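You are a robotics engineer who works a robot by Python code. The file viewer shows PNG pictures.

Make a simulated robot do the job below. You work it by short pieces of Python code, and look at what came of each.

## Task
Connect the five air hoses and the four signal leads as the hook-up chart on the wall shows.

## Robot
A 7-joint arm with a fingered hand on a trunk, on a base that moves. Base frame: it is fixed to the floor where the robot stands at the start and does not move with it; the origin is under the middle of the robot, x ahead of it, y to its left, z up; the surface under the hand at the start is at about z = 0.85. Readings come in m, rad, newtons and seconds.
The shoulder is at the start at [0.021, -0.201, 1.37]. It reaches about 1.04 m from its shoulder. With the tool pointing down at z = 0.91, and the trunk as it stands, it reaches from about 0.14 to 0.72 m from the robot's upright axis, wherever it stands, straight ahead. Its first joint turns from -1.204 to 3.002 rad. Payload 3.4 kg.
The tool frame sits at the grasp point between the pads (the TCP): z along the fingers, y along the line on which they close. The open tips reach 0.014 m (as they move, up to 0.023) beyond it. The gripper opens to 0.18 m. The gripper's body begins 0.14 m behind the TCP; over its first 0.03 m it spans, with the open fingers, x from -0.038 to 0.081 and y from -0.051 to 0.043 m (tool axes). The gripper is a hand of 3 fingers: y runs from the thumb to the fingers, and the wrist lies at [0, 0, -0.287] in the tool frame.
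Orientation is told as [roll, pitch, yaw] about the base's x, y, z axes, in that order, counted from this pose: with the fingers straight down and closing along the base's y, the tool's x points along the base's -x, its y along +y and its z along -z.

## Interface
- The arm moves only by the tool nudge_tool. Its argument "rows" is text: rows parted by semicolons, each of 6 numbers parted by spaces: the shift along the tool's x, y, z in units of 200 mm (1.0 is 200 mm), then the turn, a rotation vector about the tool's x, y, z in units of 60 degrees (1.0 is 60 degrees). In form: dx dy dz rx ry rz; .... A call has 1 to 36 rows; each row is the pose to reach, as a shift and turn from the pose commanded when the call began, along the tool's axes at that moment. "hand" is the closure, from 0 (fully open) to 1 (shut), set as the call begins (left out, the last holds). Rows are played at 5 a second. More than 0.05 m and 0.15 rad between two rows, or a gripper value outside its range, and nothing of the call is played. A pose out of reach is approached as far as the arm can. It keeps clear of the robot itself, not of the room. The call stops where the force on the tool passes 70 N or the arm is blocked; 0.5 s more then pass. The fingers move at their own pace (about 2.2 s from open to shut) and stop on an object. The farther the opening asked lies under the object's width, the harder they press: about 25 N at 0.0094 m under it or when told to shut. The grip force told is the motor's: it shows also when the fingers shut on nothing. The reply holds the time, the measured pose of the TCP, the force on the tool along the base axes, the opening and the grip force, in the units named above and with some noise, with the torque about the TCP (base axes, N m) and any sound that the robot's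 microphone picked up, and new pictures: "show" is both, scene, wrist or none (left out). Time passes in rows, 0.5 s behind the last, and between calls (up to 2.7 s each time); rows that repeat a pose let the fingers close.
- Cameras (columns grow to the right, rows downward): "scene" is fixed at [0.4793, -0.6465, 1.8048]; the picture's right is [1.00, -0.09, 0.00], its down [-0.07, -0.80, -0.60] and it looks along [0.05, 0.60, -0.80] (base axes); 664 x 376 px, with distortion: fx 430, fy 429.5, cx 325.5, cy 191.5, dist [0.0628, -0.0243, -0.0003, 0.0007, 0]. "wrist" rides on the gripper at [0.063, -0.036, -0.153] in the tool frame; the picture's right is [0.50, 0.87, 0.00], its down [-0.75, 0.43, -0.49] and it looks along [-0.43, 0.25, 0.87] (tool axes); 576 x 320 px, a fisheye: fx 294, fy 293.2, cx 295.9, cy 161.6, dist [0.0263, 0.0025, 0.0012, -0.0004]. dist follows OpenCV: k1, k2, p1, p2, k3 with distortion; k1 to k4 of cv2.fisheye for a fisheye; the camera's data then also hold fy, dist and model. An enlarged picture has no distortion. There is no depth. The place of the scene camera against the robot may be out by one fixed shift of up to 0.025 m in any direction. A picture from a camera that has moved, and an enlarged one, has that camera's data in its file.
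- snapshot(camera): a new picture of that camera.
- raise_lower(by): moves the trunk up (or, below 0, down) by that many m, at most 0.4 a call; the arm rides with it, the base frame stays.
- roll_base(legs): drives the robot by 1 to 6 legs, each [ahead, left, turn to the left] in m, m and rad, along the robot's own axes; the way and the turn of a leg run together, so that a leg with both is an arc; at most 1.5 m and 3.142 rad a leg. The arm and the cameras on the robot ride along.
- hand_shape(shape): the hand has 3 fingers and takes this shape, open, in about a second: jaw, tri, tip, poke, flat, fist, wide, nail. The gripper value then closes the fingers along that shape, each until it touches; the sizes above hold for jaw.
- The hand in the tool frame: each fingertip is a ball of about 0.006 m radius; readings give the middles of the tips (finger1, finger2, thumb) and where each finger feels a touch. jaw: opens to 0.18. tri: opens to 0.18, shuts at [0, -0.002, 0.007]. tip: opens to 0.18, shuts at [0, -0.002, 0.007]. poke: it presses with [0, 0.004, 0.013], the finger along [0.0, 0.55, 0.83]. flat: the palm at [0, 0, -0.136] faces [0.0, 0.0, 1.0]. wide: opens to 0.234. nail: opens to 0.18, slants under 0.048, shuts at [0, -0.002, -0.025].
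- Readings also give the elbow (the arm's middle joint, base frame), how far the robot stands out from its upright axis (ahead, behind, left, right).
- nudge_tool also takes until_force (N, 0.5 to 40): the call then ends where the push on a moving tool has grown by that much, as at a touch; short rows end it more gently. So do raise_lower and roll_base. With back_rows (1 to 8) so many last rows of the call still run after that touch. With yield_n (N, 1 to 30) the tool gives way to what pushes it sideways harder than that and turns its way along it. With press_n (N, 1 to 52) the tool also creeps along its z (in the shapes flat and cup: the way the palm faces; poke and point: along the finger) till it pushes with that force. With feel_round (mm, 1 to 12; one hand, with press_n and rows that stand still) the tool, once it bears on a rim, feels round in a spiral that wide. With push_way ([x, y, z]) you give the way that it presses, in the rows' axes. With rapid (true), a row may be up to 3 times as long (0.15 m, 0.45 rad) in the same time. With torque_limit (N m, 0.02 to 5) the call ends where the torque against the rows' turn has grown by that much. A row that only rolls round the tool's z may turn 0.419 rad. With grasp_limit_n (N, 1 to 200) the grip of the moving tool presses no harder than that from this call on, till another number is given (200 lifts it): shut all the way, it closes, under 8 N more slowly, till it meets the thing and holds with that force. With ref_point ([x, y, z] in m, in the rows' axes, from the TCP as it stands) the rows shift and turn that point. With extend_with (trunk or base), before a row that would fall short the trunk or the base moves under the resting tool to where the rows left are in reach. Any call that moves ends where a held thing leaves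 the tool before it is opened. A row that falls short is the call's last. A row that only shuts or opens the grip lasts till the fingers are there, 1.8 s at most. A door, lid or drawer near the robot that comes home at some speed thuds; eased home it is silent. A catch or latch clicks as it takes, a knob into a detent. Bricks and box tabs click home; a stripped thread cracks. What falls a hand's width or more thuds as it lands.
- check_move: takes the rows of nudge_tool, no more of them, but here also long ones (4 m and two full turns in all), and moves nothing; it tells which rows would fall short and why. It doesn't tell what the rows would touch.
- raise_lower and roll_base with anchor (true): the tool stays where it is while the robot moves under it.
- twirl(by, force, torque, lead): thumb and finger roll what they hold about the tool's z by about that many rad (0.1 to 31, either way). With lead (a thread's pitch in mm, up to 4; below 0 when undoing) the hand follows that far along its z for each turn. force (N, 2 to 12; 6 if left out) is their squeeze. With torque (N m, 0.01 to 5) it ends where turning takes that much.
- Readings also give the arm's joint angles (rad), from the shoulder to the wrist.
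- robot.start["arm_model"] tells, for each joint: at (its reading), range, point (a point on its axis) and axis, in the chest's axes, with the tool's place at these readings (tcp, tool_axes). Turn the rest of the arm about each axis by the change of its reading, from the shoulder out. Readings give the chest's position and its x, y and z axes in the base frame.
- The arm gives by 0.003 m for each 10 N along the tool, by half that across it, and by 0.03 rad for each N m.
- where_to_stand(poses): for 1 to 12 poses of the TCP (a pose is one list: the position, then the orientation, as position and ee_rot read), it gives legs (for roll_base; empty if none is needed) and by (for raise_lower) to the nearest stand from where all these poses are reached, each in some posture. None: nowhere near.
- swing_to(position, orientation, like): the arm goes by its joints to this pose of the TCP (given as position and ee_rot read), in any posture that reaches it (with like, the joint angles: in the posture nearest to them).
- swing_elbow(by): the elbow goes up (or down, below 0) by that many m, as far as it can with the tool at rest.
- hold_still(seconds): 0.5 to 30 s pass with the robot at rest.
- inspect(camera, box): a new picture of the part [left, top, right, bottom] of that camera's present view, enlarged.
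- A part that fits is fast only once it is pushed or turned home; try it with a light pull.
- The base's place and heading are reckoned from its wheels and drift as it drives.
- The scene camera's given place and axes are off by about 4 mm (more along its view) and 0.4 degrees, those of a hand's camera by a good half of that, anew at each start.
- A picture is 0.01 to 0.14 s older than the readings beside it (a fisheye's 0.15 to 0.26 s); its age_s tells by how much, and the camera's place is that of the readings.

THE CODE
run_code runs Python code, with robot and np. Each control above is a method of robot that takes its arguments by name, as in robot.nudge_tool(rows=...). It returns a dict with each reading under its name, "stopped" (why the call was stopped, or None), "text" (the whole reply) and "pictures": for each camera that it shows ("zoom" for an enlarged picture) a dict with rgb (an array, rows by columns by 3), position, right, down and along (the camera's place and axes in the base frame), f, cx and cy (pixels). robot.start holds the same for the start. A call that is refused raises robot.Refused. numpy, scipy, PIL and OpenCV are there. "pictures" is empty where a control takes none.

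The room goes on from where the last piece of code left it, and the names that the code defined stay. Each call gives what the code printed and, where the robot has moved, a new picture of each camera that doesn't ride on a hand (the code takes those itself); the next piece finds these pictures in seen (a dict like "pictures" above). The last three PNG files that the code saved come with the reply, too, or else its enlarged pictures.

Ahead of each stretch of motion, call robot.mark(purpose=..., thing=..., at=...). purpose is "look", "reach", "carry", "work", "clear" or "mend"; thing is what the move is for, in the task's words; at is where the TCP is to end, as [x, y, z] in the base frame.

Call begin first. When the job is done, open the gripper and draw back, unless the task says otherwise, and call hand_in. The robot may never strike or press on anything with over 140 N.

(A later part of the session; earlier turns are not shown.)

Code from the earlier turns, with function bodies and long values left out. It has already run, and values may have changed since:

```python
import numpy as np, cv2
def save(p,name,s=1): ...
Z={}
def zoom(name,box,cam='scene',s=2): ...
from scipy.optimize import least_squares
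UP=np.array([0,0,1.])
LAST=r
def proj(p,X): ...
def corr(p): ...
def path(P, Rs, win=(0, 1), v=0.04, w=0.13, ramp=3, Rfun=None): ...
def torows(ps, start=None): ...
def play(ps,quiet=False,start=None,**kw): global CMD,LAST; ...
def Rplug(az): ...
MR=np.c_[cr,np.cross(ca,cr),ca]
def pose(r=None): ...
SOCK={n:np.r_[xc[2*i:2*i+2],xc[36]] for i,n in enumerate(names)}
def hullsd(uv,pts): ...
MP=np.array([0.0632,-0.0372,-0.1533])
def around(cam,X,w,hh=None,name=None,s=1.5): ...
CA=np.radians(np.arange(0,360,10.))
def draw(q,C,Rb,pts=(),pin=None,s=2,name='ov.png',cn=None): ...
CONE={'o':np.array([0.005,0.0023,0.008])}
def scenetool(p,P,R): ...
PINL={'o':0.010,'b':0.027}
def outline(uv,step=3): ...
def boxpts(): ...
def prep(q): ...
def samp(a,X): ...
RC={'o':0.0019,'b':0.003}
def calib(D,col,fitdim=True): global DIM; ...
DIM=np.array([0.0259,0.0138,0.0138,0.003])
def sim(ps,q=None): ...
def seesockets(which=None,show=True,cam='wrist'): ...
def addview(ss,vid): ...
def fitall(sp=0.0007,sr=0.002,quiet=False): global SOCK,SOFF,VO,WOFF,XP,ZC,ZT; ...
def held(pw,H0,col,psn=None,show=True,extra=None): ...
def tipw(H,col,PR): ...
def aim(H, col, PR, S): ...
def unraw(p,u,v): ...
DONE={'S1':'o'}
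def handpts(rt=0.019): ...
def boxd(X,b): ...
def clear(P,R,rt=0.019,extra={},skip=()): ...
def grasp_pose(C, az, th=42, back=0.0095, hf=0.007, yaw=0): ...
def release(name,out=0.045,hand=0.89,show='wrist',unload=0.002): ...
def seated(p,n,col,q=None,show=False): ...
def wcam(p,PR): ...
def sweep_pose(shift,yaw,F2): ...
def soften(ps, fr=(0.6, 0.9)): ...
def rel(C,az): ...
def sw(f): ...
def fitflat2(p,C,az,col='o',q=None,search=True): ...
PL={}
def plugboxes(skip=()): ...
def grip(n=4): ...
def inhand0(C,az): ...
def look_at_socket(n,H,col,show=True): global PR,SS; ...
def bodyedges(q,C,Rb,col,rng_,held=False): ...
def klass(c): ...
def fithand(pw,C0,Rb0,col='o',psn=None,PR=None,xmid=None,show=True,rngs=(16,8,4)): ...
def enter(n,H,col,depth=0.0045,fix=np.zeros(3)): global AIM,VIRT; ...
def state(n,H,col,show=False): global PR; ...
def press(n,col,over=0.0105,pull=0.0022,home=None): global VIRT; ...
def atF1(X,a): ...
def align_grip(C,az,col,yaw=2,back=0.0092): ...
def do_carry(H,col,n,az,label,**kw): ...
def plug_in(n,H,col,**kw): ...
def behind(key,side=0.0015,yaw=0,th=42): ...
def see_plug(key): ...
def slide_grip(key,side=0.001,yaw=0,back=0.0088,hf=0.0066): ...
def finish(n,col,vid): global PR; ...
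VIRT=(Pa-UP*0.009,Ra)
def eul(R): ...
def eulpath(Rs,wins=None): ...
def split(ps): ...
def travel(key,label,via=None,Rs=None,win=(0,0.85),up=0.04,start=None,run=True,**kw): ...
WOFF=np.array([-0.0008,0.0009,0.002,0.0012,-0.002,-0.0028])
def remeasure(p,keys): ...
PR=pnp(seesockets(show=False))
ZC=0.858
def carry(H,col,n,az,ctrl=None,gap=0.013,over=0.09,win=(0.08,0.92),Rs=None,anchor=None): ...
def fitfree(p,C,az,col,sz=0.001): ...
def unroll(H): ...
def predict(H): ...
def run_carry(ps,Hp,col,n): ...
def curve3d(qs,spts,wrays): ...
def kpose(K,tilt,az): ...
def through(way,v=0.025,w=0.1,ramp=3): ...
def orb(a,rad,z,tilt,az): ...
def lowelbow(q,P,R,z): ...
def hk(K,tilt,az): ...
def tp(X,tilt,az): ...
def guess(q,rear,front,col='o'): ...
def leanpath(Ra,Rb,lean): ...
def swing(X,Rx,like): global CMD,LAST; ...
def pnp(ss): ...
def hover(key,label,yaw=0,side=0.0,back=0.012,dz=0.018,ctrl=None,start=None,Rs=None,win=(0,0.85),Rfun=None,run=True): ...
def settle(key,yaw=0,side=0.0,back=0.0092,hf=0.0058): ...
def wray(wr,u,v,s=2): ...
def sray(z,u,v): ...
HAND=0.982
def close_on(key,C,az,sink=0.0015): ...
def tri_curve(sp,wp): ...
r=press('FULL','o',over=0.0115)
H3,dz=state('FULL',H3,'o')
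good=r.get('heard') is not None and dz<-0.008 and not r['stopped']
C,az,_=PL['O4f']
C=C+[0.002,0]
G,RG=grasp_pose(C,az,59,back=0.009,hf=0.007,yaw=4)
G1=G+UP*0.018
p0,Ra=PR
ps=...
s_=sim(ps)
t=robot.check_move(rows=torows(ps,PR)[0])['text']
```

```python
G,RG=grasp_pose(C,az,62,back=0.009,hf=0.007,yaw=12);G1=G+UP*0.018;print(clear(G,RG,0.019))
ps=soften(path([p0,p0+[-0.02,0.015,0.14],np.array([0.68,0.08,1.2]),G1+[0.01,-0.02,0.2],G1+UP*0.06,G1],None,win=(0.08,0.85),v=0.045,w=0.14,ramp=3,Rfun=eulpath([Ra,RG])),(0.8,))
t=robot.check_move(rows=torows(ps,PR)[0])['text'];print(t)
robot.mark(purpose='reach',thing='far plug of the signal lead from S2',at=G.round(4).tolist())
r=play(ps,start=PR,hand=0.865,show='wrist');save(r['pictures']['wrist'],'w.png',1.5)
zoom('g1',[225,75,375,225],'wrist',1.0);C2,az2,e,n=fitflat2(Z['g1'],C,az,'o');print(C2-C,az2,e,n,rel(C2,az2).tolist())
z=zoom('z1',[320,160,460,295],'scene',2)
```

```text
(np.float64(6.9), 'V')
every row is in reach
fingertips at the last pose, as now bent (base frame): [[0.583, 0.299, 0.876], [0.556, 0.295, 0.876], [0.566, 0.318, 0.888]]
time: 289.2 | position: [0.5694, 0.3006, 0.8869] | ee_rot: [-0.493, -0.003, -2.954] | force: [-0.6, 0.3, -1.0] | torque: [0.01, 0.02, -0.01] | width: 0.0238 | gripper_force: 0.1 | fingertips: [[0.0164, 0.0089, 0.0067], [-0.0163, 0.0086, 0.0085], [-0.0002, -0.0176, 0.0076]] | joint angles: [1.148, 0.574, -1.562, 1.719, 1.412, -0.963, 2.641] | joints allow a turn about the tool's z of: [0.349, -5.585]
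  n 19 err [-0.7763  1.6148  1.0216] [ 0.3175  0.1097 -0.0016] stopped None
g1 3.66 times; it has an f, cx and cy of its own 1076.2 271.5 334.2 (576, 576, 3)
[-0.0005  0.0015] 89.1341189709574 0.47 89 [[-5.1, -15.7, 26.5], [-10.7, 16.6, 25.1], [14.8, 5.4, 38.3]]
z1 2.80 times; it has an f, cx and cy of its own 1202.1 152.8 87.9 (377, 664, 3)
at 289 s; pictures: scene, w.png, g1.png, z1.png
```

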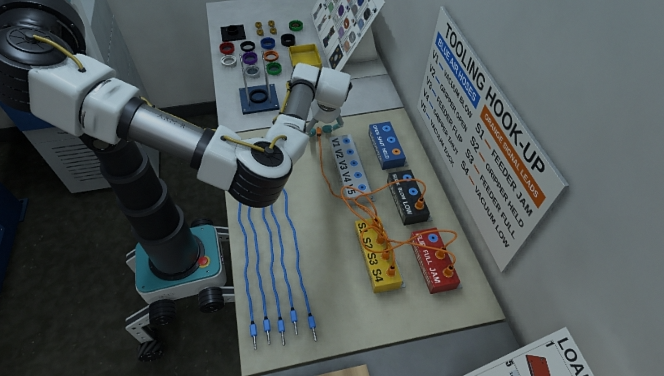

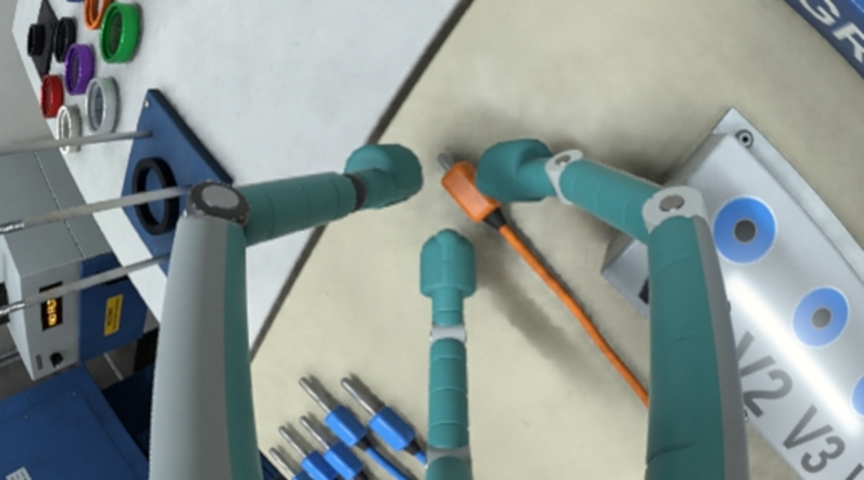

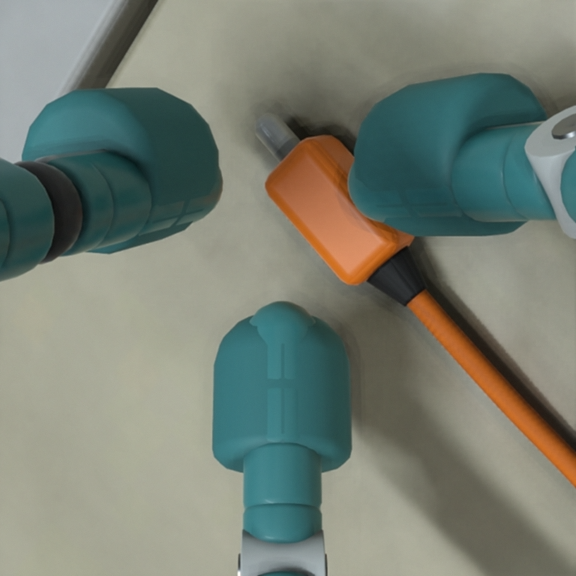

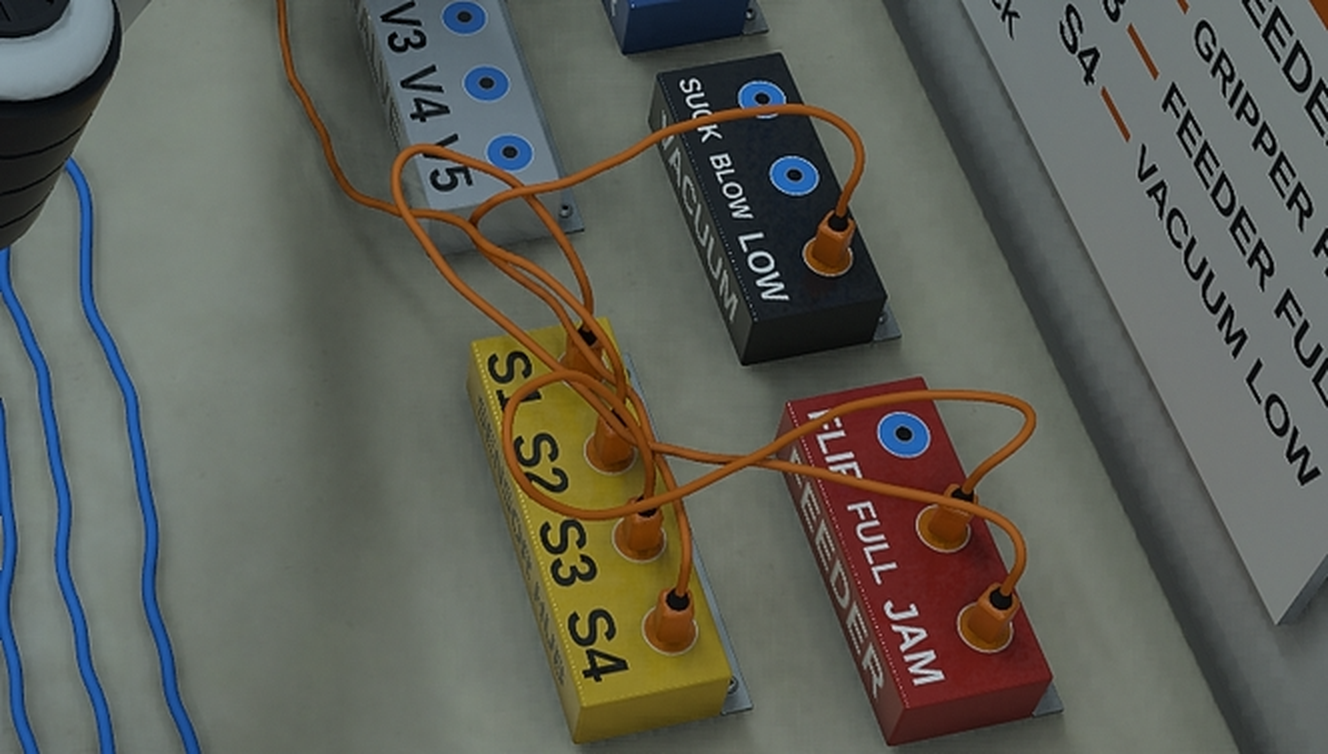

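```python
P,R=pose()
gp=lambda dx,dy,th,yw,b,hf=0.0072: grasp_pose(C2+[dx,dy],az2,th,back=b,hf=hf,yaw=yw)
way=[(P,R),gp(0,0,62,12,0.012,0.012),gp(-0.003,0,62,12,0.012),gp(-0.02,0,60,6,0.011),gp(-0.034,-0.001,51,-2,0.010),gp(-0.040,-0.002,44,-5,0.010)]
ps=through(way,v=0.009,w=0.08,ramp=2)+[gp(-0.037,-0.002,42,-5,0.010,0.0068)]*2
print([float(clear(*x,0.019)[0]) for x in ps]);t=robot.check_move(rows=torows(ps)[0])['text'];print(t)
if 'every row' in t and min(clear(*x,0.019)[0] for x in ps)>2:
    robot.mark(purpose='work',thing='slide the S2 lead\'s plug clear of the valve block',at=ps[-1][0].round(4).tolist())
    r=play(ps,show='wrist');zoom('g1',[235,85,365,215],'wrist',1.0)
    C3,az3,e,n=fitflat2(Z['g1'],C2+[-0.037,-0.002],az2-5,'o');print(C3-C2,az3,e,n,rel(C3,az3).tolist())
```

```text
[15.7, 9.8, 5.9, 3.3, 2.8, 0.5, 2.4, 7.9, 13.2, 15.7, 12.7, 12.7]
every row is in reach
fingertips at the last pose, as now bent (base frame): [[0.549, 0.291, 0.857], [0.517, 0.295, 0.856], [0.535, 0.311, 0.877]]
at 289 s; pictures: scene
```

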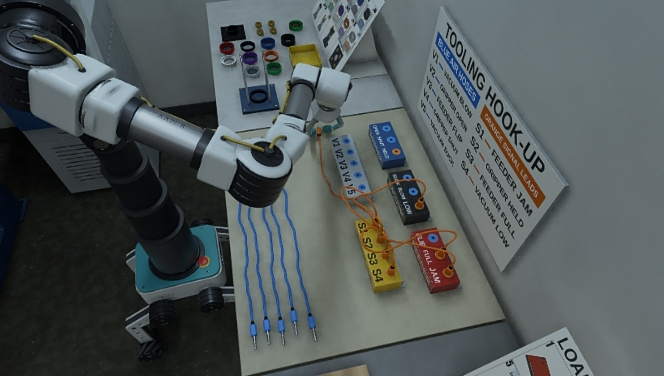

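```python
way=[(P,R),gp(0,0,63,13,0.011,0.012),gp(-0.003,0,63,13,0.011),gp(-0.022,0,63,11,0.0105),gp(-0.036,-0.001,58,0,0.010),gp(-0.041,-0.002,45,-5,0.010)]
ps=through(way,v=0.009,w=0.08,ramp=2)+[gp(-0.038,-0.002,42,-5,0.010,0.0068)]*2
print([float(clear(*x,0.019)[0]) for x in ps]);t=robot.check_move(rows=torows(ps)[0])['text'];print(t)
if 'every row' in t and min(clear(*x,0.019)[0] for x in ps)>2.5:
    robot.mark(purpose='work',thing='plug of the signal lead from S2',at=ps[-1][0].round(4).tolist())
    r=play(ps,show='wrist');zoom('g1',[235,85,365,215],'wrist',1.0)
    C3,az3,e,n=fitflat2(Z['g1'],C2+[-0.038,-0.002],az2-5,'o');print(C3-C2,az3,e,n,rel(C3,az3).tolist())
```

```text
[16.7, 12.1, 8.5, 7.9, 9.2, 8.8, 6.8, 7.4, 10.2, 13.1, 15.6, 16.7, 13.7, 13.7]
every row is in reach
fingertips at the last pose, as now bent (base frame): [[0.548, 0.291, 0.857], [0.516, 0.295, 0.856], [0.534, 0.311, 0.877]]
time: 292.4 | position: [0.5315, 0.2941, 0.8681] | ee_rot: [-0.838, 0.0, 3.041] | force: [0.2, 0.2, 0.2] | torque: [-0.05, -0.02, -0.03] | width: 0.0246 | gripper_force: 0.1 | fingertips: [[0.0164, 0.0089, 0.0067], [-0.0157, 0.0088, 0.0071], [-0.0002, -0.0176, 0.0076]] | joint angles: [0.733, 0.764, -1.339, 1.918, 1.096, -0.609, 2.857] | joints allow a turn about the tool's z of: [1.047, -6.283]
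  n 14 err [-0.5273 -0.1283 -0.4141] [ 0.0012 -0.0529 -0.0197] stopped None
g1 4.27 times; it has an f, cx and cy of its own 1255.4 269.0 340.8 (576, 576, 3)
[-0.0391  0.0004] 95.98396643290883 0.43 129 [[-15.7, -15.2, 7.0], [-8.7, 16.1, 6.8], [5.7, -2.7, 26.1]]
at 292 s; pictures: scene, g1.png
```

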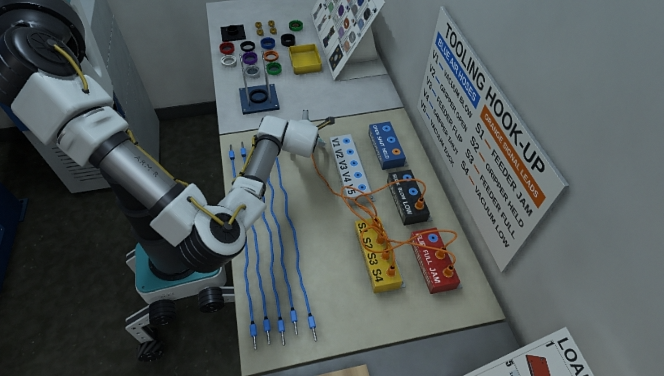

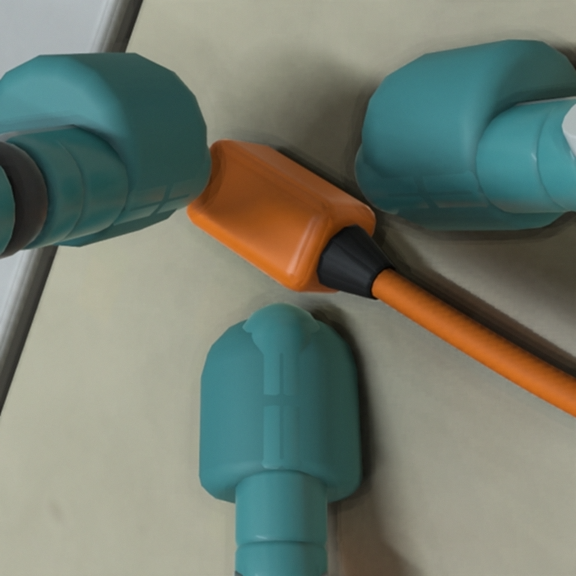

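```python
GL=7
def close_on(key,C,az,sink=0.0015,n=4):
    col=PL[key][2];P,R=pose();r=play([(P-UP*sink,R)]*n,hand=HAND,grasp_limit_n=GL,start=(P,R),show='wrist',quiet=True);print('grip',r['gripper_force'],r['width'],r['force'],r['fingertips'],r.get('touch'))
    zoom('g2',[255,100,345,190],'wrist',1.0);H0=inhand0(C,az);H=held(Z['g2'],(np.array([0.0015,0.0008,0.0105])*0.7+0.3*H0[0],H0[1]),col,show=True)
    if r['gripper_force']>4 and r.get('touch') and all(t is not None for t in r['touch'][:2]): PL.pop(key)
    return H
PL['O4f']=(C3,az3,'o');print([clear(*grasp_pose(C3,az3,back=0.008,hf=0.006,yaw=yw),0.019) for yw in (0,-3,-5,-7)])
H=settle('O4f',yaw=-5,back=0.008,hf=0.0058)
```

```text
[(np.float64(-2.5), 'V'), (np.float64(1.2), 'V'), (np.float64(3.8), 'V'), (np.float64(6.4), 'V')]
g1 4.27 times; it has an f, cx and cy of its own 1255.4 269.0 340.8 (576, 576, 3)
flank [[-9.6, -16.4, 7.0], [-6.5, 15.6, 6.8], [10.1, -1.5, 26.1]] az 95.8 0.63 153 [[0.0135, 0.0124, 0.0151], [-0.0139, 0.0123, 0.0144], None] [-0.2, -0.9, 2.0]
grip 6.7 0.0099 [-0.2, 0.5, 1.3] [[0.0117, 0.0049, 0.007], [-0.0114, 0.0047, 0.0072], [0.0004, -0.0078, 0.0059]] [[0.0073, 0.005, 0.0075], [-0.007, 0.0038, 0.0071], [-0.0002, -0.0045, 0.009]]
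g2 6.26 times; it has an f, cx and cy of its own 1841.8 261.5 395.6 (576, 576, 3)
C [ 0.2  0.5 11.1] th 42.1 yaw -4.5 roll 2.3 tip [ -1.6 -14.2  27.4] rms 0.44 45 61 25 0
depth votes [2.4 1.6 1.4] -> 1.6 C [-0.4  1.  12.6] tips [[-7.7, -11.5, 1.3], [-5.6, 11.5, 0.4], [0.9, -0.4, 11.1]]
at 295 s; pictures: scene, g1.png, g2.png, ov.png
```

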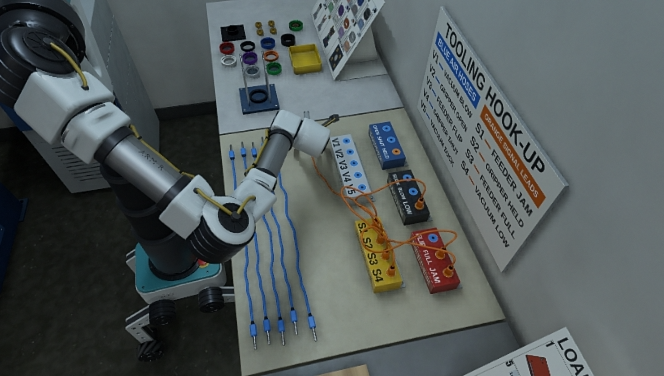

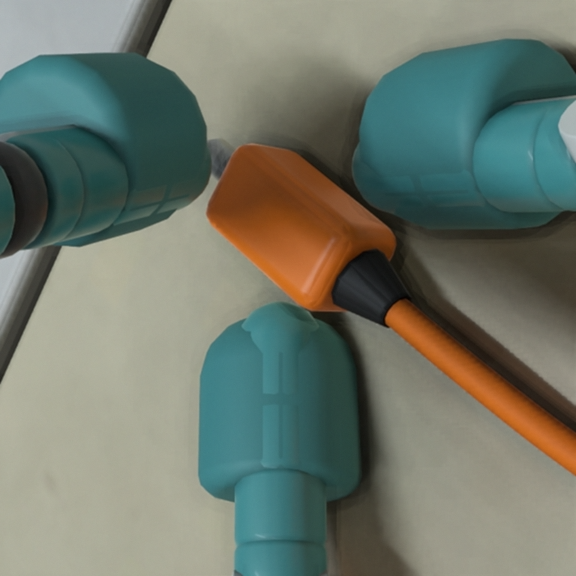

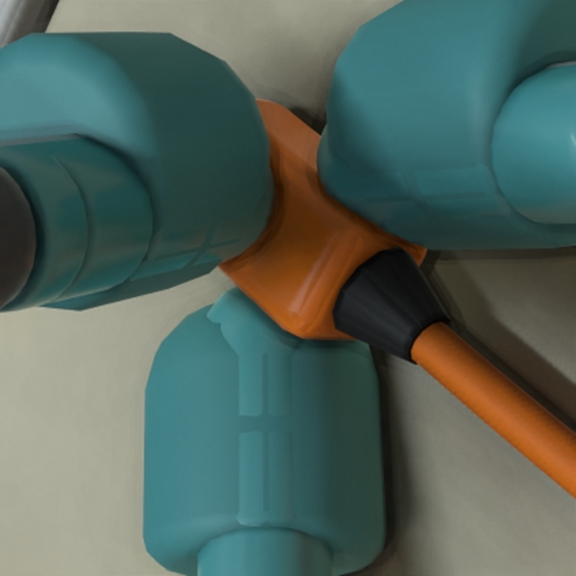

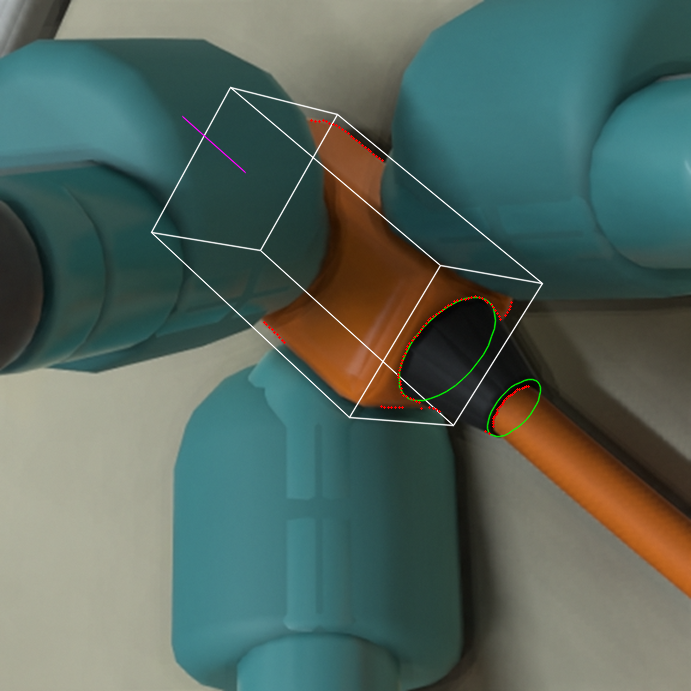

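```python
def held(pw,H0,col,psn=None,show=True,extra=None):
    C,Rb=fithand(pw,*H0,col,show=show);cam=MP+MR@WOFF[:3];rear=C-Rb[:,0]*0.015;d=rear-cam;d/=np.linalg.norm(d)
    T=np.array(LAST['fingertips']);f=LAST['gripper_force'];est=[(0.0022,0.0016)]
    est.append((-((C-(T[0]+T[1])/2)@Rb[:,1])/(d@Rb[:,1]),0.0005/abs(d@Rb[:,1])))
    est.append((((T[2]-C)@Rb[:,2]-(0.0123-0.00011*f))/(d@Rb[:,2]),0.0008/abs(d@Rb[:,2])))
    if extra is not None: est.append(((extra[0]-C)@d,extra[1]))
    e=np.array(est);w=1/e[:,1]**2;dl=(w*e[:,0]).sum()/w.sum();C=C+dl*d
    print('depth votes',(e[:,0]*1000).round(1),'->',round(dl*1000,1),'C',(C*1000).round(1),'tips',((T-C)@Rb*1000).round(1).tolist());return C,Rb
Hp=predict(H);P,R=pose();A2=SOCK['S2']+UP*0.034
ps=carry(Hp,'o','HELD',-52,ctrl=[P+[-0.003,-0.035,0.11],np.array([0.62,0.19,1.08])],over=0.12,win=(0.1,0.88),anchor=A2)
s_=sim(ps);print(np.c_[s_,[x[0] for x in ps]][::2].round(2));t=robot.check_move(rows=torows(ps)[0])['text'];print(t,[float(clear(*x,0.012)[0]) for x in ps][:6])
```

```text
19 min clearance (np.float64(8.8), 'V') end (np.float64(24.1), 'G')
cable span [np.float64(0.44), np.float64(0.41), np.float64(0.38), np.float64(0.36), np.float64(0.35), np.float64(0.34), np.float64(0.33), np.float64(0.32), np.float64(0.31), np.float64(0.31)]
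[[ 0.82  0.77 -1.35  1.87  1.37 -0.64  2.59  0.    0.35 -0.22  1.17  0.53  0.29  0.88]
 [ 0.91  0.85 -1.31  1.96  1.45 -0.76  2.62  0.    0.36 -0.24  1.2   0.55  0.27  0.94]
 [ 1.12  0.79 -1.33  1.92  1.51 -1.07  2.63  0.    0.39 -0.22  1.25  0.58  0.24  0.99]
 [ 1.28  0.68 -1.38  1.82  1.5  -1.32  2.6   0.    0.43 -0.18  1.28  0.61  0.23  1.01]
 [ 1.39  0.56 -1.46  1.72  1.44 -1.5   2.55  0.    0.45 -0.14  1.31  0.64  0.21  1.02]
 [ 1.46  0.45 -1.57  1.63  1.34 -1.61  2.49  0.    0.46 -0.09  1.33  0.67  0.2   1.03]
 [ 1.49  0.35 -1.7   1.55  1.2  -1.67  2.43  0.    0.47 -0.05  1.33  0.7   0.19  1.03]
 [ 1.48  0.25 -1.85  1.42  1.01 -1.64  2.38  0.    0.47 -0.02  1.32  0.74  0.18  1.01]
 [ 1.39  0.17 -1.93  1.22  0.95 -1.52  2.34  0.    0.46  0.01  1.29  0.77  0.18  0.95]
 [ 1.37  0.16 -1.93  1.19  0.94 -1.5   2.34  0.    0.46  0.01  1.28  0.77  0.18  0.93]]
every row is in reach
fingertips at the last pose, as now bent (base frame): [[0.787, 0.178, 0.933], [0.77, 0.165, 0.932], [0.772, 0.18, 0.925]] [8.5, 17.2, 39.7, 63.8, 78.4, 91.8]
at 295 s; pictures: scene
```

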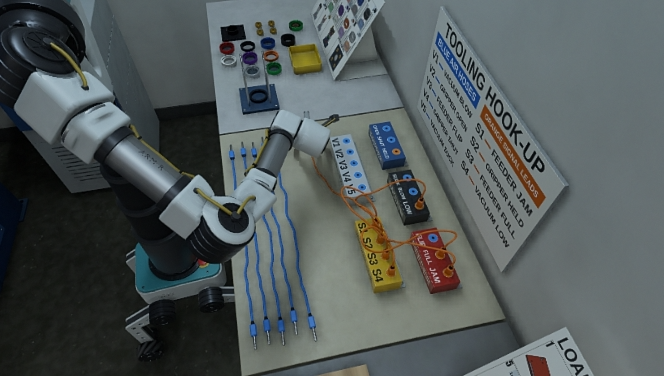

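```python
H=run_carry(ps,Hp,'o','HELD');z=zoom('z1',[310,120,450,250],'scene',2)
```

```text
time: 299.4 | position: [0.7738, 0.1775, 0.9337] | ee_rot: [0.673, 0.076, -2.479] | force: [0.3, 0.4, -0.4] | torque: [-0.02, -0.03, -0.01] | width: 0.0084 | gripper_force: 7.1 | fingertips: [[0.0104, 0.006, 0.007], [-0.0105, 0.006, 0.0072], [0.0009, -0.0052, 0.005]] | touch: [[0.0067, 0.0053, 0.0075], [-0.0076, 0.0067, 0.0069], [-0.0004, -0.0016, 0.0085]] | joint angles: [1.367, 0.15, -1.925, 1.189, 0.929, -1.524, 2.34] | joints allow a turn about the tool's z of: [1.396, -5.411]
  n 19 err [-1.6622 -0.2948 -0.2354] [-0.3895 -0.0335 -0.07  ] stopped None
g2 6.26 times; it has an f, cx and cy of its own 1841.8 261.5 395.6 (576, 576, 3)
drop LOW 3.1
drop BLOW 3.5
pnp [ 0.1  2.3  0.6  0.7  0.9 -3. ] rms 0.82 ['V1', 'V2', 'V4', 'SHUT', 'HELD', 'V5', 'S1'] dP [-1.1 -1.6  1.1]
C [ 0.3  2.5 12.4] th 34.3 yaw -2.1 roll 1.8 tip [-0.5 -9.9 30.5] rms 0.61 40 75 26 0
depth votes [2.2 1.8 1.3] -> 1.7 C [-0.3  3.  13.8] tips [[-7.8, -10.4, 1.7], [-6.8, 10.5, 0.9], [-2.8, -0.7, 11.8]]
tip-HELD [-0.5 -3.3 13. ] dir [ 0.075 -0.038 -0.996]
z1 2.90 times; it has an f, cx and cy of its own 1246.2 175.0 207.0 (377, 664, 3)
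at 299 s; pictures: scene, ov.png, h2.png, z1.png
```

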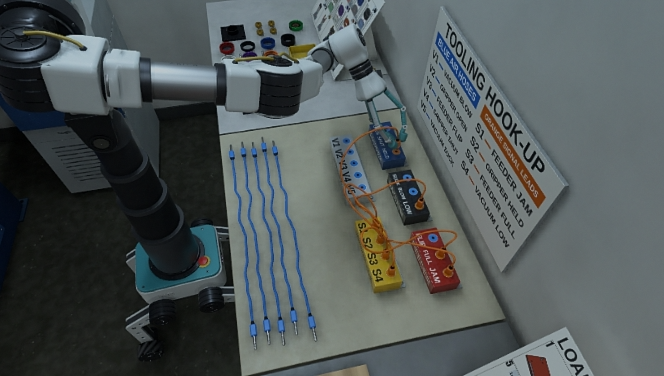

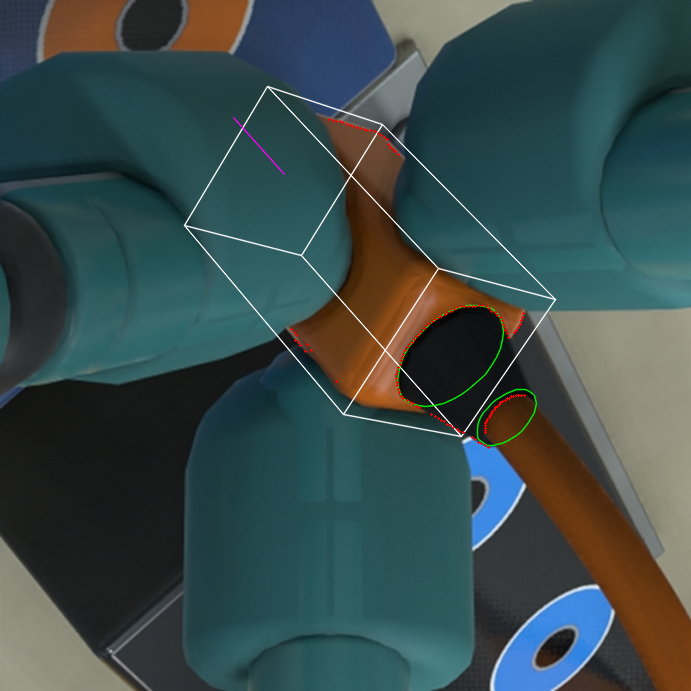

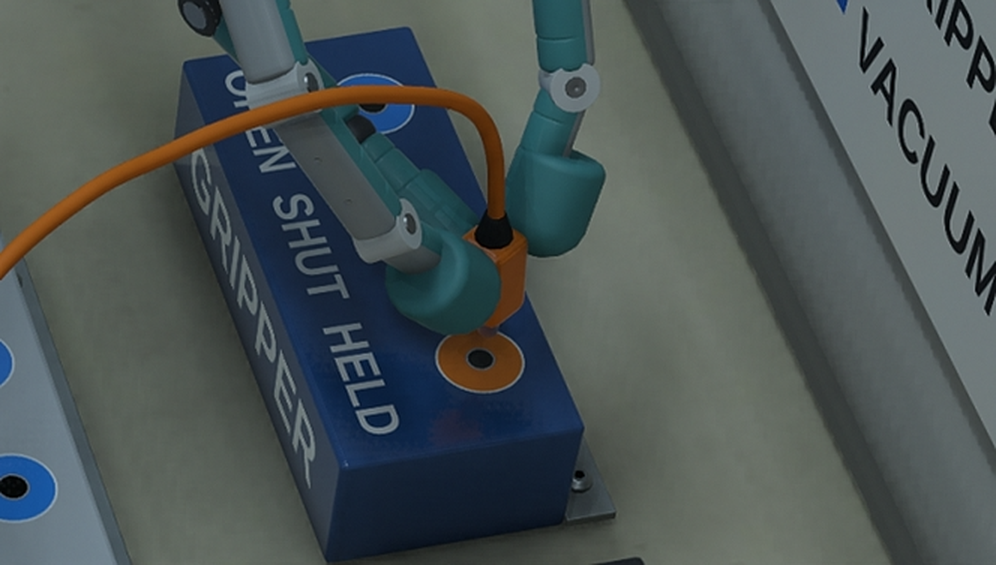

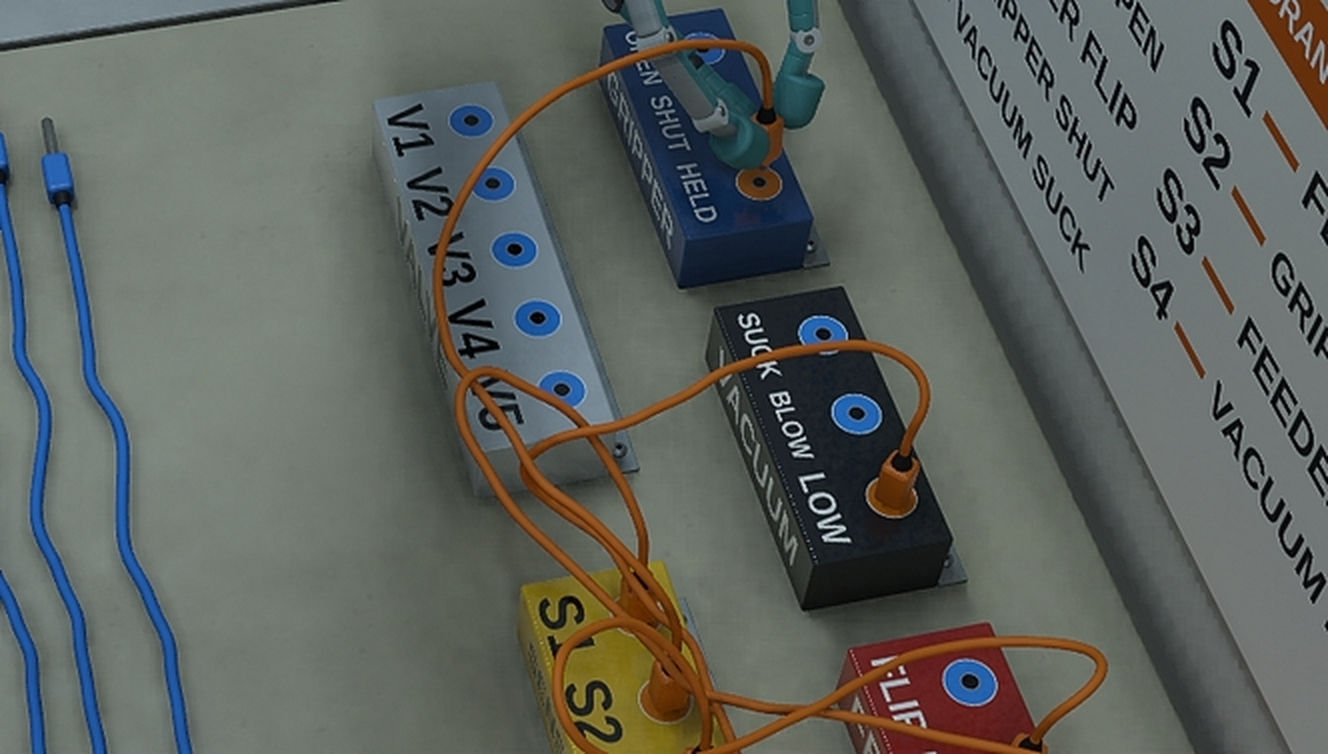

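```python
def press(n,col,over=0.0105,pull=0.0022,home=None,gl=16):
    global VIRT
    Pa,Ra=AIM;z0=VIRT[0][2]-Pa[2];zh=-(home or PINL[col]+0.0004)
    zs=list(np.linspace(z0,zh-over,1+int(np.ceil((z0-zh+over)/0.004)))[1:])+[zh-over,zh-over*0.55,zh-0.001,zh+pull,zh+pull]
    r=play([(Pa+UP*z,Ra) for z in zs],start=VIRT,quiet=True,show='wrist',grasp_limit_n=gl);VIRT=(Pa+UP*zs[-1],Ra)
    print('press+pull: force',r['force'],r.get('mean force'),'heard',r.get('heard'),'stopped',r['stopped'],'grip',r['gripper_force']);return r
def plug_in(n,H,col,**kw):
    r=enter(n,H,col,**kw);H3,dz=state(n,H,col);t,d=tipw(H3,col,PR);off=np.linalg.norm((t-SOCK[n])[:2])
    if dz<-0.0008 and off<0.0018 and r['force'][2]<5.5:
        r=press(n,col,over=0.011);H3,dz=state(n,H3,col)
        good=r.get('heard') is not None and 'snap' in str(r.get('heard')) and 'pop' not in str(r.get('heard')) and dz<-PINL[col]+0.001 and not r['stopped']
        if good: DONE[n]=col
        return H3,good
    return H3,False
H3,good=plug_in('HELD',H,'o');print(good,LAST['fingertips'])
if good: finish('HELD','o','v15');save(LAST['pictures']['wrist'],'w.png',2)
```

```text
enter: force [-0.9, -0.3, 3.6] was [ 0.3  0.4 -0.4] heard None stopped None
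g2 6.26 times; it has an f, cx and cy of its own 1841.8 261.5 395.6 (576, 576, 3)
pnp [-2.2  2.   1.6 -0.3  2.7  0.8] rms 1.16 ['V1', 'V2', 'V4', 'SHUT', 'HELD', 'V5', 'SUCK', 'BLOW', 'LOW', 'S1'] dP [-2.4 -2.  -0.5]
C [ 0.6  2.6 10.8] th 35.6 yaw -3.6 roll 2.7 tip [ -0.7 -10.2  28.6] rms 0.62 28 67 26 0
depth votes [2.2 3.4 2.5] -> 2.6 C [-0.3  3.3 13.1] tips [[-7.1, -10.2, 1.9], [-5.7, 10.7, 0.8], [-1.6, -0.5, 11.7]]
tip-HELD [-0.1  0.1 -1.6] dir [-0.031  0.001 -1.   ]
press+pull: force [-2.1, 0.8, -5.8] None heard snap stopped None grip 16.5
g2 6.26 times; it has an f, cx and cy of its own 1841.8 261.5 395.6 (576, 576, 3)
drop BLOW 3.0
drop SUCK 3.9
pnp [-1.1  2.4  2.2 -1.6  1.5  1.1] rms 0.88 ['V1', 'V2', 'V4', 'SHUT', 'V5', 'LOW'] dP [-2.  -3.  -0.1]
C [ 0.3  2.9 11.6] th 36.5 yaw -2.1 roll 5.1 tip [ -0.6 -10.2  29.3] rms 0.38 12 64 25 0
depth votes [2.2 3.9 1.5] -> 2.1 C [-0.5  3.5 13.5] tips [[-7.1, -9.4, 2.9], [-6.1, 10.4, 0.8], [-2.3, 0.8, 11.0]]
tip-HELD [ 0.  -0.2 -9.7] dir [-0.025  0.031 -0.999]
True [[0.0094, 0.0059, 0.0068], [-0.0105, 0.006, 0.0072], [-0.0002, -0.004, 0.0051]]
time: 305.0 | position: [0.7599, 0.1993, 0.9805] | ee_rot: [0.6, 0.037, -2.482] | force: [0.0, 0.8, -1.3] | torque: [0.03, 0.0, 0.03] | width: 0.0206 | gripper_force: 0.1 | fingertips: [[0.0142, 0.0075, 0.008], [-0.0141, 0.0078, 0.0067], [0.0007, -0.0155, 0.0071]] | joint angles: [1.435, 0.155, -1.848, 1.243, 1.035, -1.595, 2.288] | joints allow a turn about the tool's z of: [1.396, -5.411]
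  n 7 err [ 0.5413 -0.5719  2.9921] [-0.1165 -0.1869  0.0133] stopped None
pnp [-2.3  2.8  2.   0.7  3.   1.2] rms 1.05 ['V1', 'V3', 'V4', 'SHUT', 'HELD', 'SUCK', 'BLOW', 'LOW'] dP [-2.7 -2.6 -0.4]
HELD gap under plug mm 1.0 xy [0.5 0.3] edge pts 105
at 305 s; pictures: scene, g2.png, w.png
```

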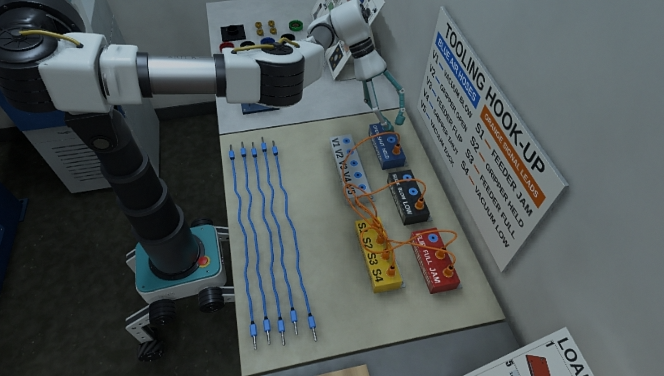

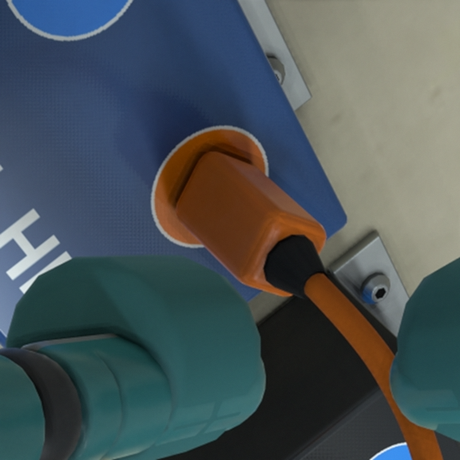

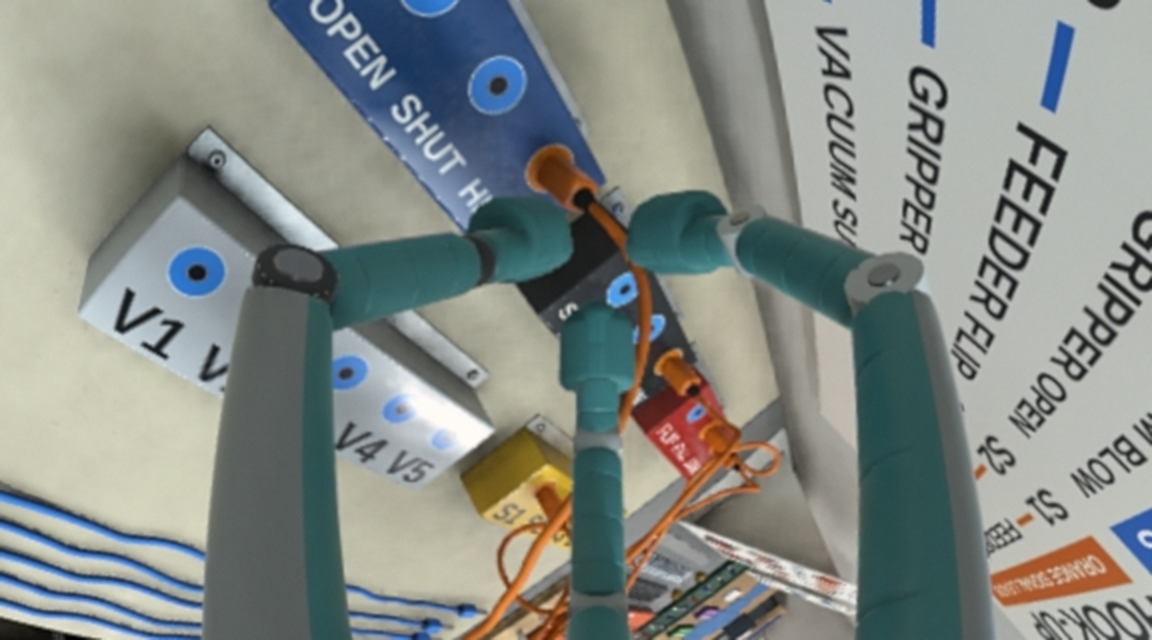

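```python
print(CONE,RC,PINL)
p0=PR[0]
ok=hover('B5f','first air hose plug',yaw=0,side=-0.001,start=PR,ctrl=[p0+[-0.02,0.02,0.12],np.array([0.5,0.24,1.12])],win=(0.08,0.85))
```

```text
{'o': array([0.0049, 0.0027, 0.0077]), 'b': array([0.0049, 0.0036, 0.0078])} {'o': 0.002, 'b': 0.003} {'o': 0.009, 'b': 0.027}
17 min clearance (np.float64(18.2), 'B4f')
[-0.7, -0.2, -0.4] None [0.73, 0.986, -1.375, 2.147, 1.33, -0.627, 2.56] [0.2972, -0.2921, 1.1913] None None
g1 3.66 times; it has an f, cx and cy of its own 1076.2 271.5 334.2 (576, 576, 3)
moved [1.2 0.2] az 96.4 rms 0.57 84 [[-7.4, -17.0, 24.9], [-7.8, 14.2, 25.8], [11.2, -1.2, 46.1]]
at 309 s; pictures: scene, w.png, g1.png
```

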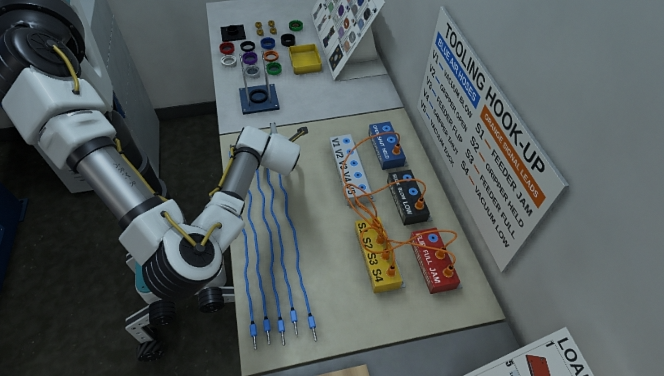

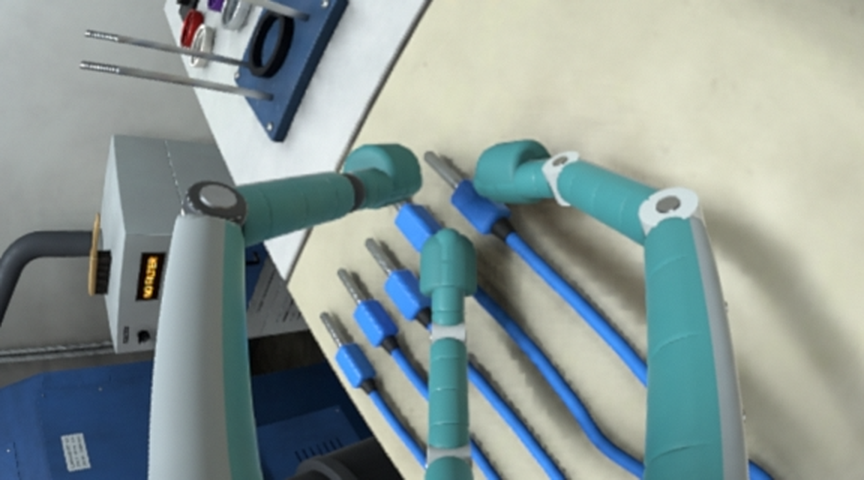

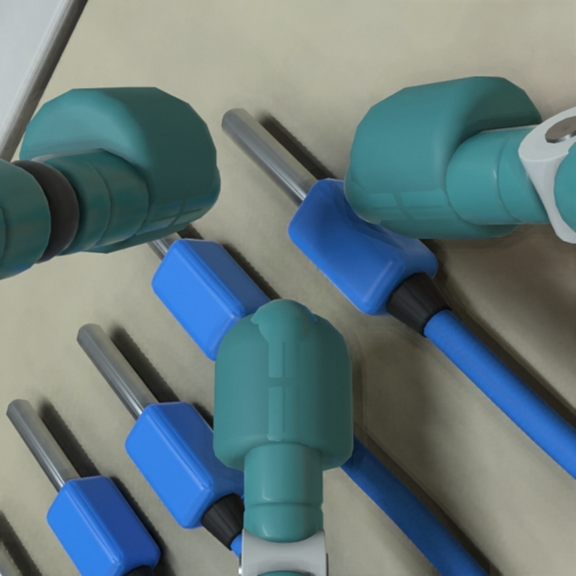

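```python
q=corr(Z['g1']);C,az,_=PL['B5f']
D=[(q,np.r_[C,ZC],az)]
for k in ('B3f','B2f'):
    c,a,e,n=fitflat2(Z['g1'],PL[k][0]+[0.001,0],PL[k][1],'b',search=False);print(k,c-PL[k][0],a,e,n);D.append((q,np.r_[c,ZC],a))
DIM0=DIM.copy();print(DIM)
D2,E=calib(D,'b',fitdim=False);DIM=DIM0;print(CONE,RC)
draw(q,D2[0][1],Rplug(D2[0][2]),E[0],PINL['b'],2,'ov.png',CONE['b'])
```

```text
B3f [0.0013 0.0003] 96.31860249369089 0.48 74
B2f [0.0015 0.0004] 96.81496245388564 0.39 81
[0.0259 0.0138 0.0138 0.003 ]
[  4.87   3.35   7.96   2.82  25.9   13.8   13.8    3.   432.91 237.06  96.51 371.16 235.89  96.34 339.61 240.31  96.64] 0.4718782257672871 [[84, 25, 18], [76, 35, 8], [81, 9, 0]]
{'o': array([0.0049, 0.0027, 0.0077]), 'b': array([0.0049, 0.0034, 0.008 ])} {'o': 0.002, 'b': np.float64(0.0028216302305479773)}
at 309 s; pictures: ov.png
```

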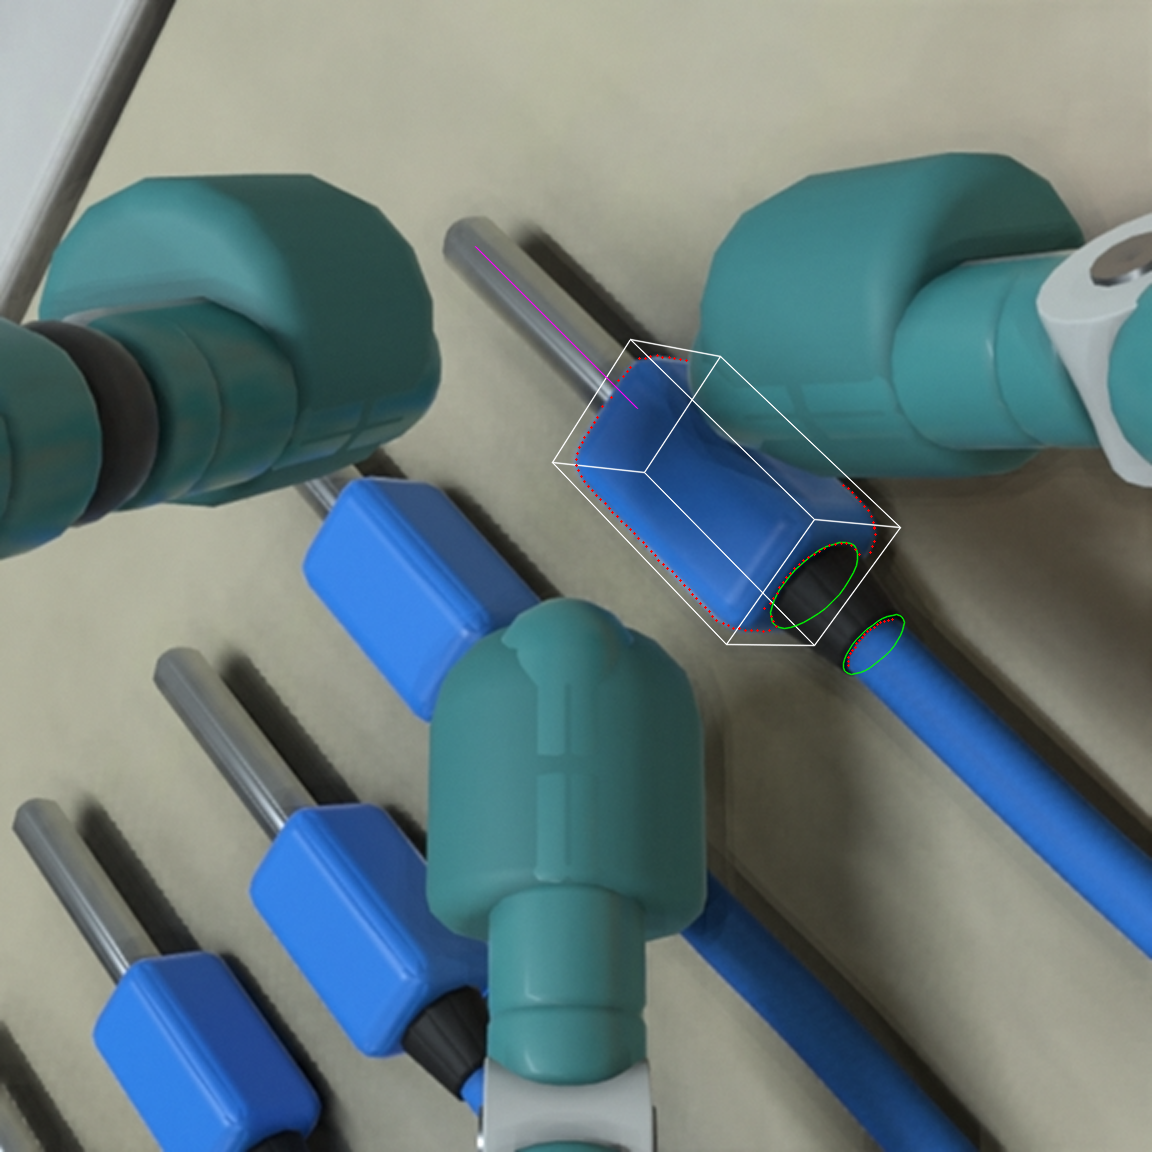

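```python
PIN=np.array([0.00325,0.028,0.0012]) # radius, length, chamfer
def pinpts(C,Rb,pn):
    r,L,c=pn;cc=np.c_[0*CA,np.cos(CA),np.sin(CA)]
    return C+np.vstack([cc*r+[0.013,0,0],cc*r+[0.013+L-c,0,0],cc*(r-c)+[0.013+L,0,0]])@Rb.T
def pinedges(q,C,Rb,rng_,pn=None,held=False):
    pn=PIN if pn is None else pn;prep(q);ol=outline(proj(q,pinpts(C,Rb,pn)),2);out=[];ts=np.arange(-rng_,rng_+.01,0.25);H_,W_=q['rgb'].shape[:2]
    bm=cv2.convexHull(proj(q,C+boxpts()@Rb.T).astype(np.float32))
    for x,n,i,j,f in ol:
        if not(5<x[0]<W_-5 and 5<x[1]<H_-5) or cv2.pointPolygonTest(bm,(float(x[0]),float(x[1])),True)>-4: continue
        X=x+ts[:,None]*n;gx,gy=samp(q['_gx'],X),samp(q['_gy'],X);gn=np.linalg.norm(gx*n[0]+gy*n[1],axis=1);gt=np.linalg.norm(gx*n[1]-gy*n[0],axis=1)
        pk=[k for k in range(1,len(ts)-1) if gn[k]>=gn[k-1] and gn[k]>gn[k+1] and gn[k]>2.0 and gt[k]<0.5*gn[k]];pk.sort(key=lambda k:-gn[k]/(1+(ts[k]/rng_)**2))
        for k in pk[:2]:
            a,b=samp(q['_f'],np.array([X[k]-3*n,X[k]+3*n]))
            if klass(a) in 'gk' and klass(b)!='t': out.append(X[k]);break
    return np.array(out).reshape(-1,2)
def psd(q,pts,C,Rb,pn=None):
    return hullsd(proj(q,pinpts(C,Rb,PIN if pn is None else pn)),pts) if len(pts) else np.zeros(0)
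for rg in (6,3):
    EP=[pinedges(q,C_,Rplug(a_),rg) for q_,C_,a_ in D2]
    s=least_squares(lambda x:np.concatenate([psd(q,e_,C_,Rplug(a_+x[3+i]*1000),x[:3]) for i,((q_,C_,a_),e_) in enumerate(zip(D2,EP))]),np.r_[PIN,0,0,0],x_scale=0.001,loss='soft_l1');PIN=s.x[:3];print(s.x*1000,np.std(s.fun),[len(e) for e in EP])
im=draw(q,D2[0][1],Rplug(D2[0][2]),EP,PIN[1],2,'ov.png',CONE['b'])
```

```text
[ 3.0162 29.8928  1.7199  0.0449  0.1301 -0.0655] 0.3463238994129089 [111, 104, 97]
[ 3.0141 29.8874  1.7166  0.0497  0.1323 -0.0778] 0.36318619679070385 [116, 106, 101]
at 309 s; pictures: ov.png
```

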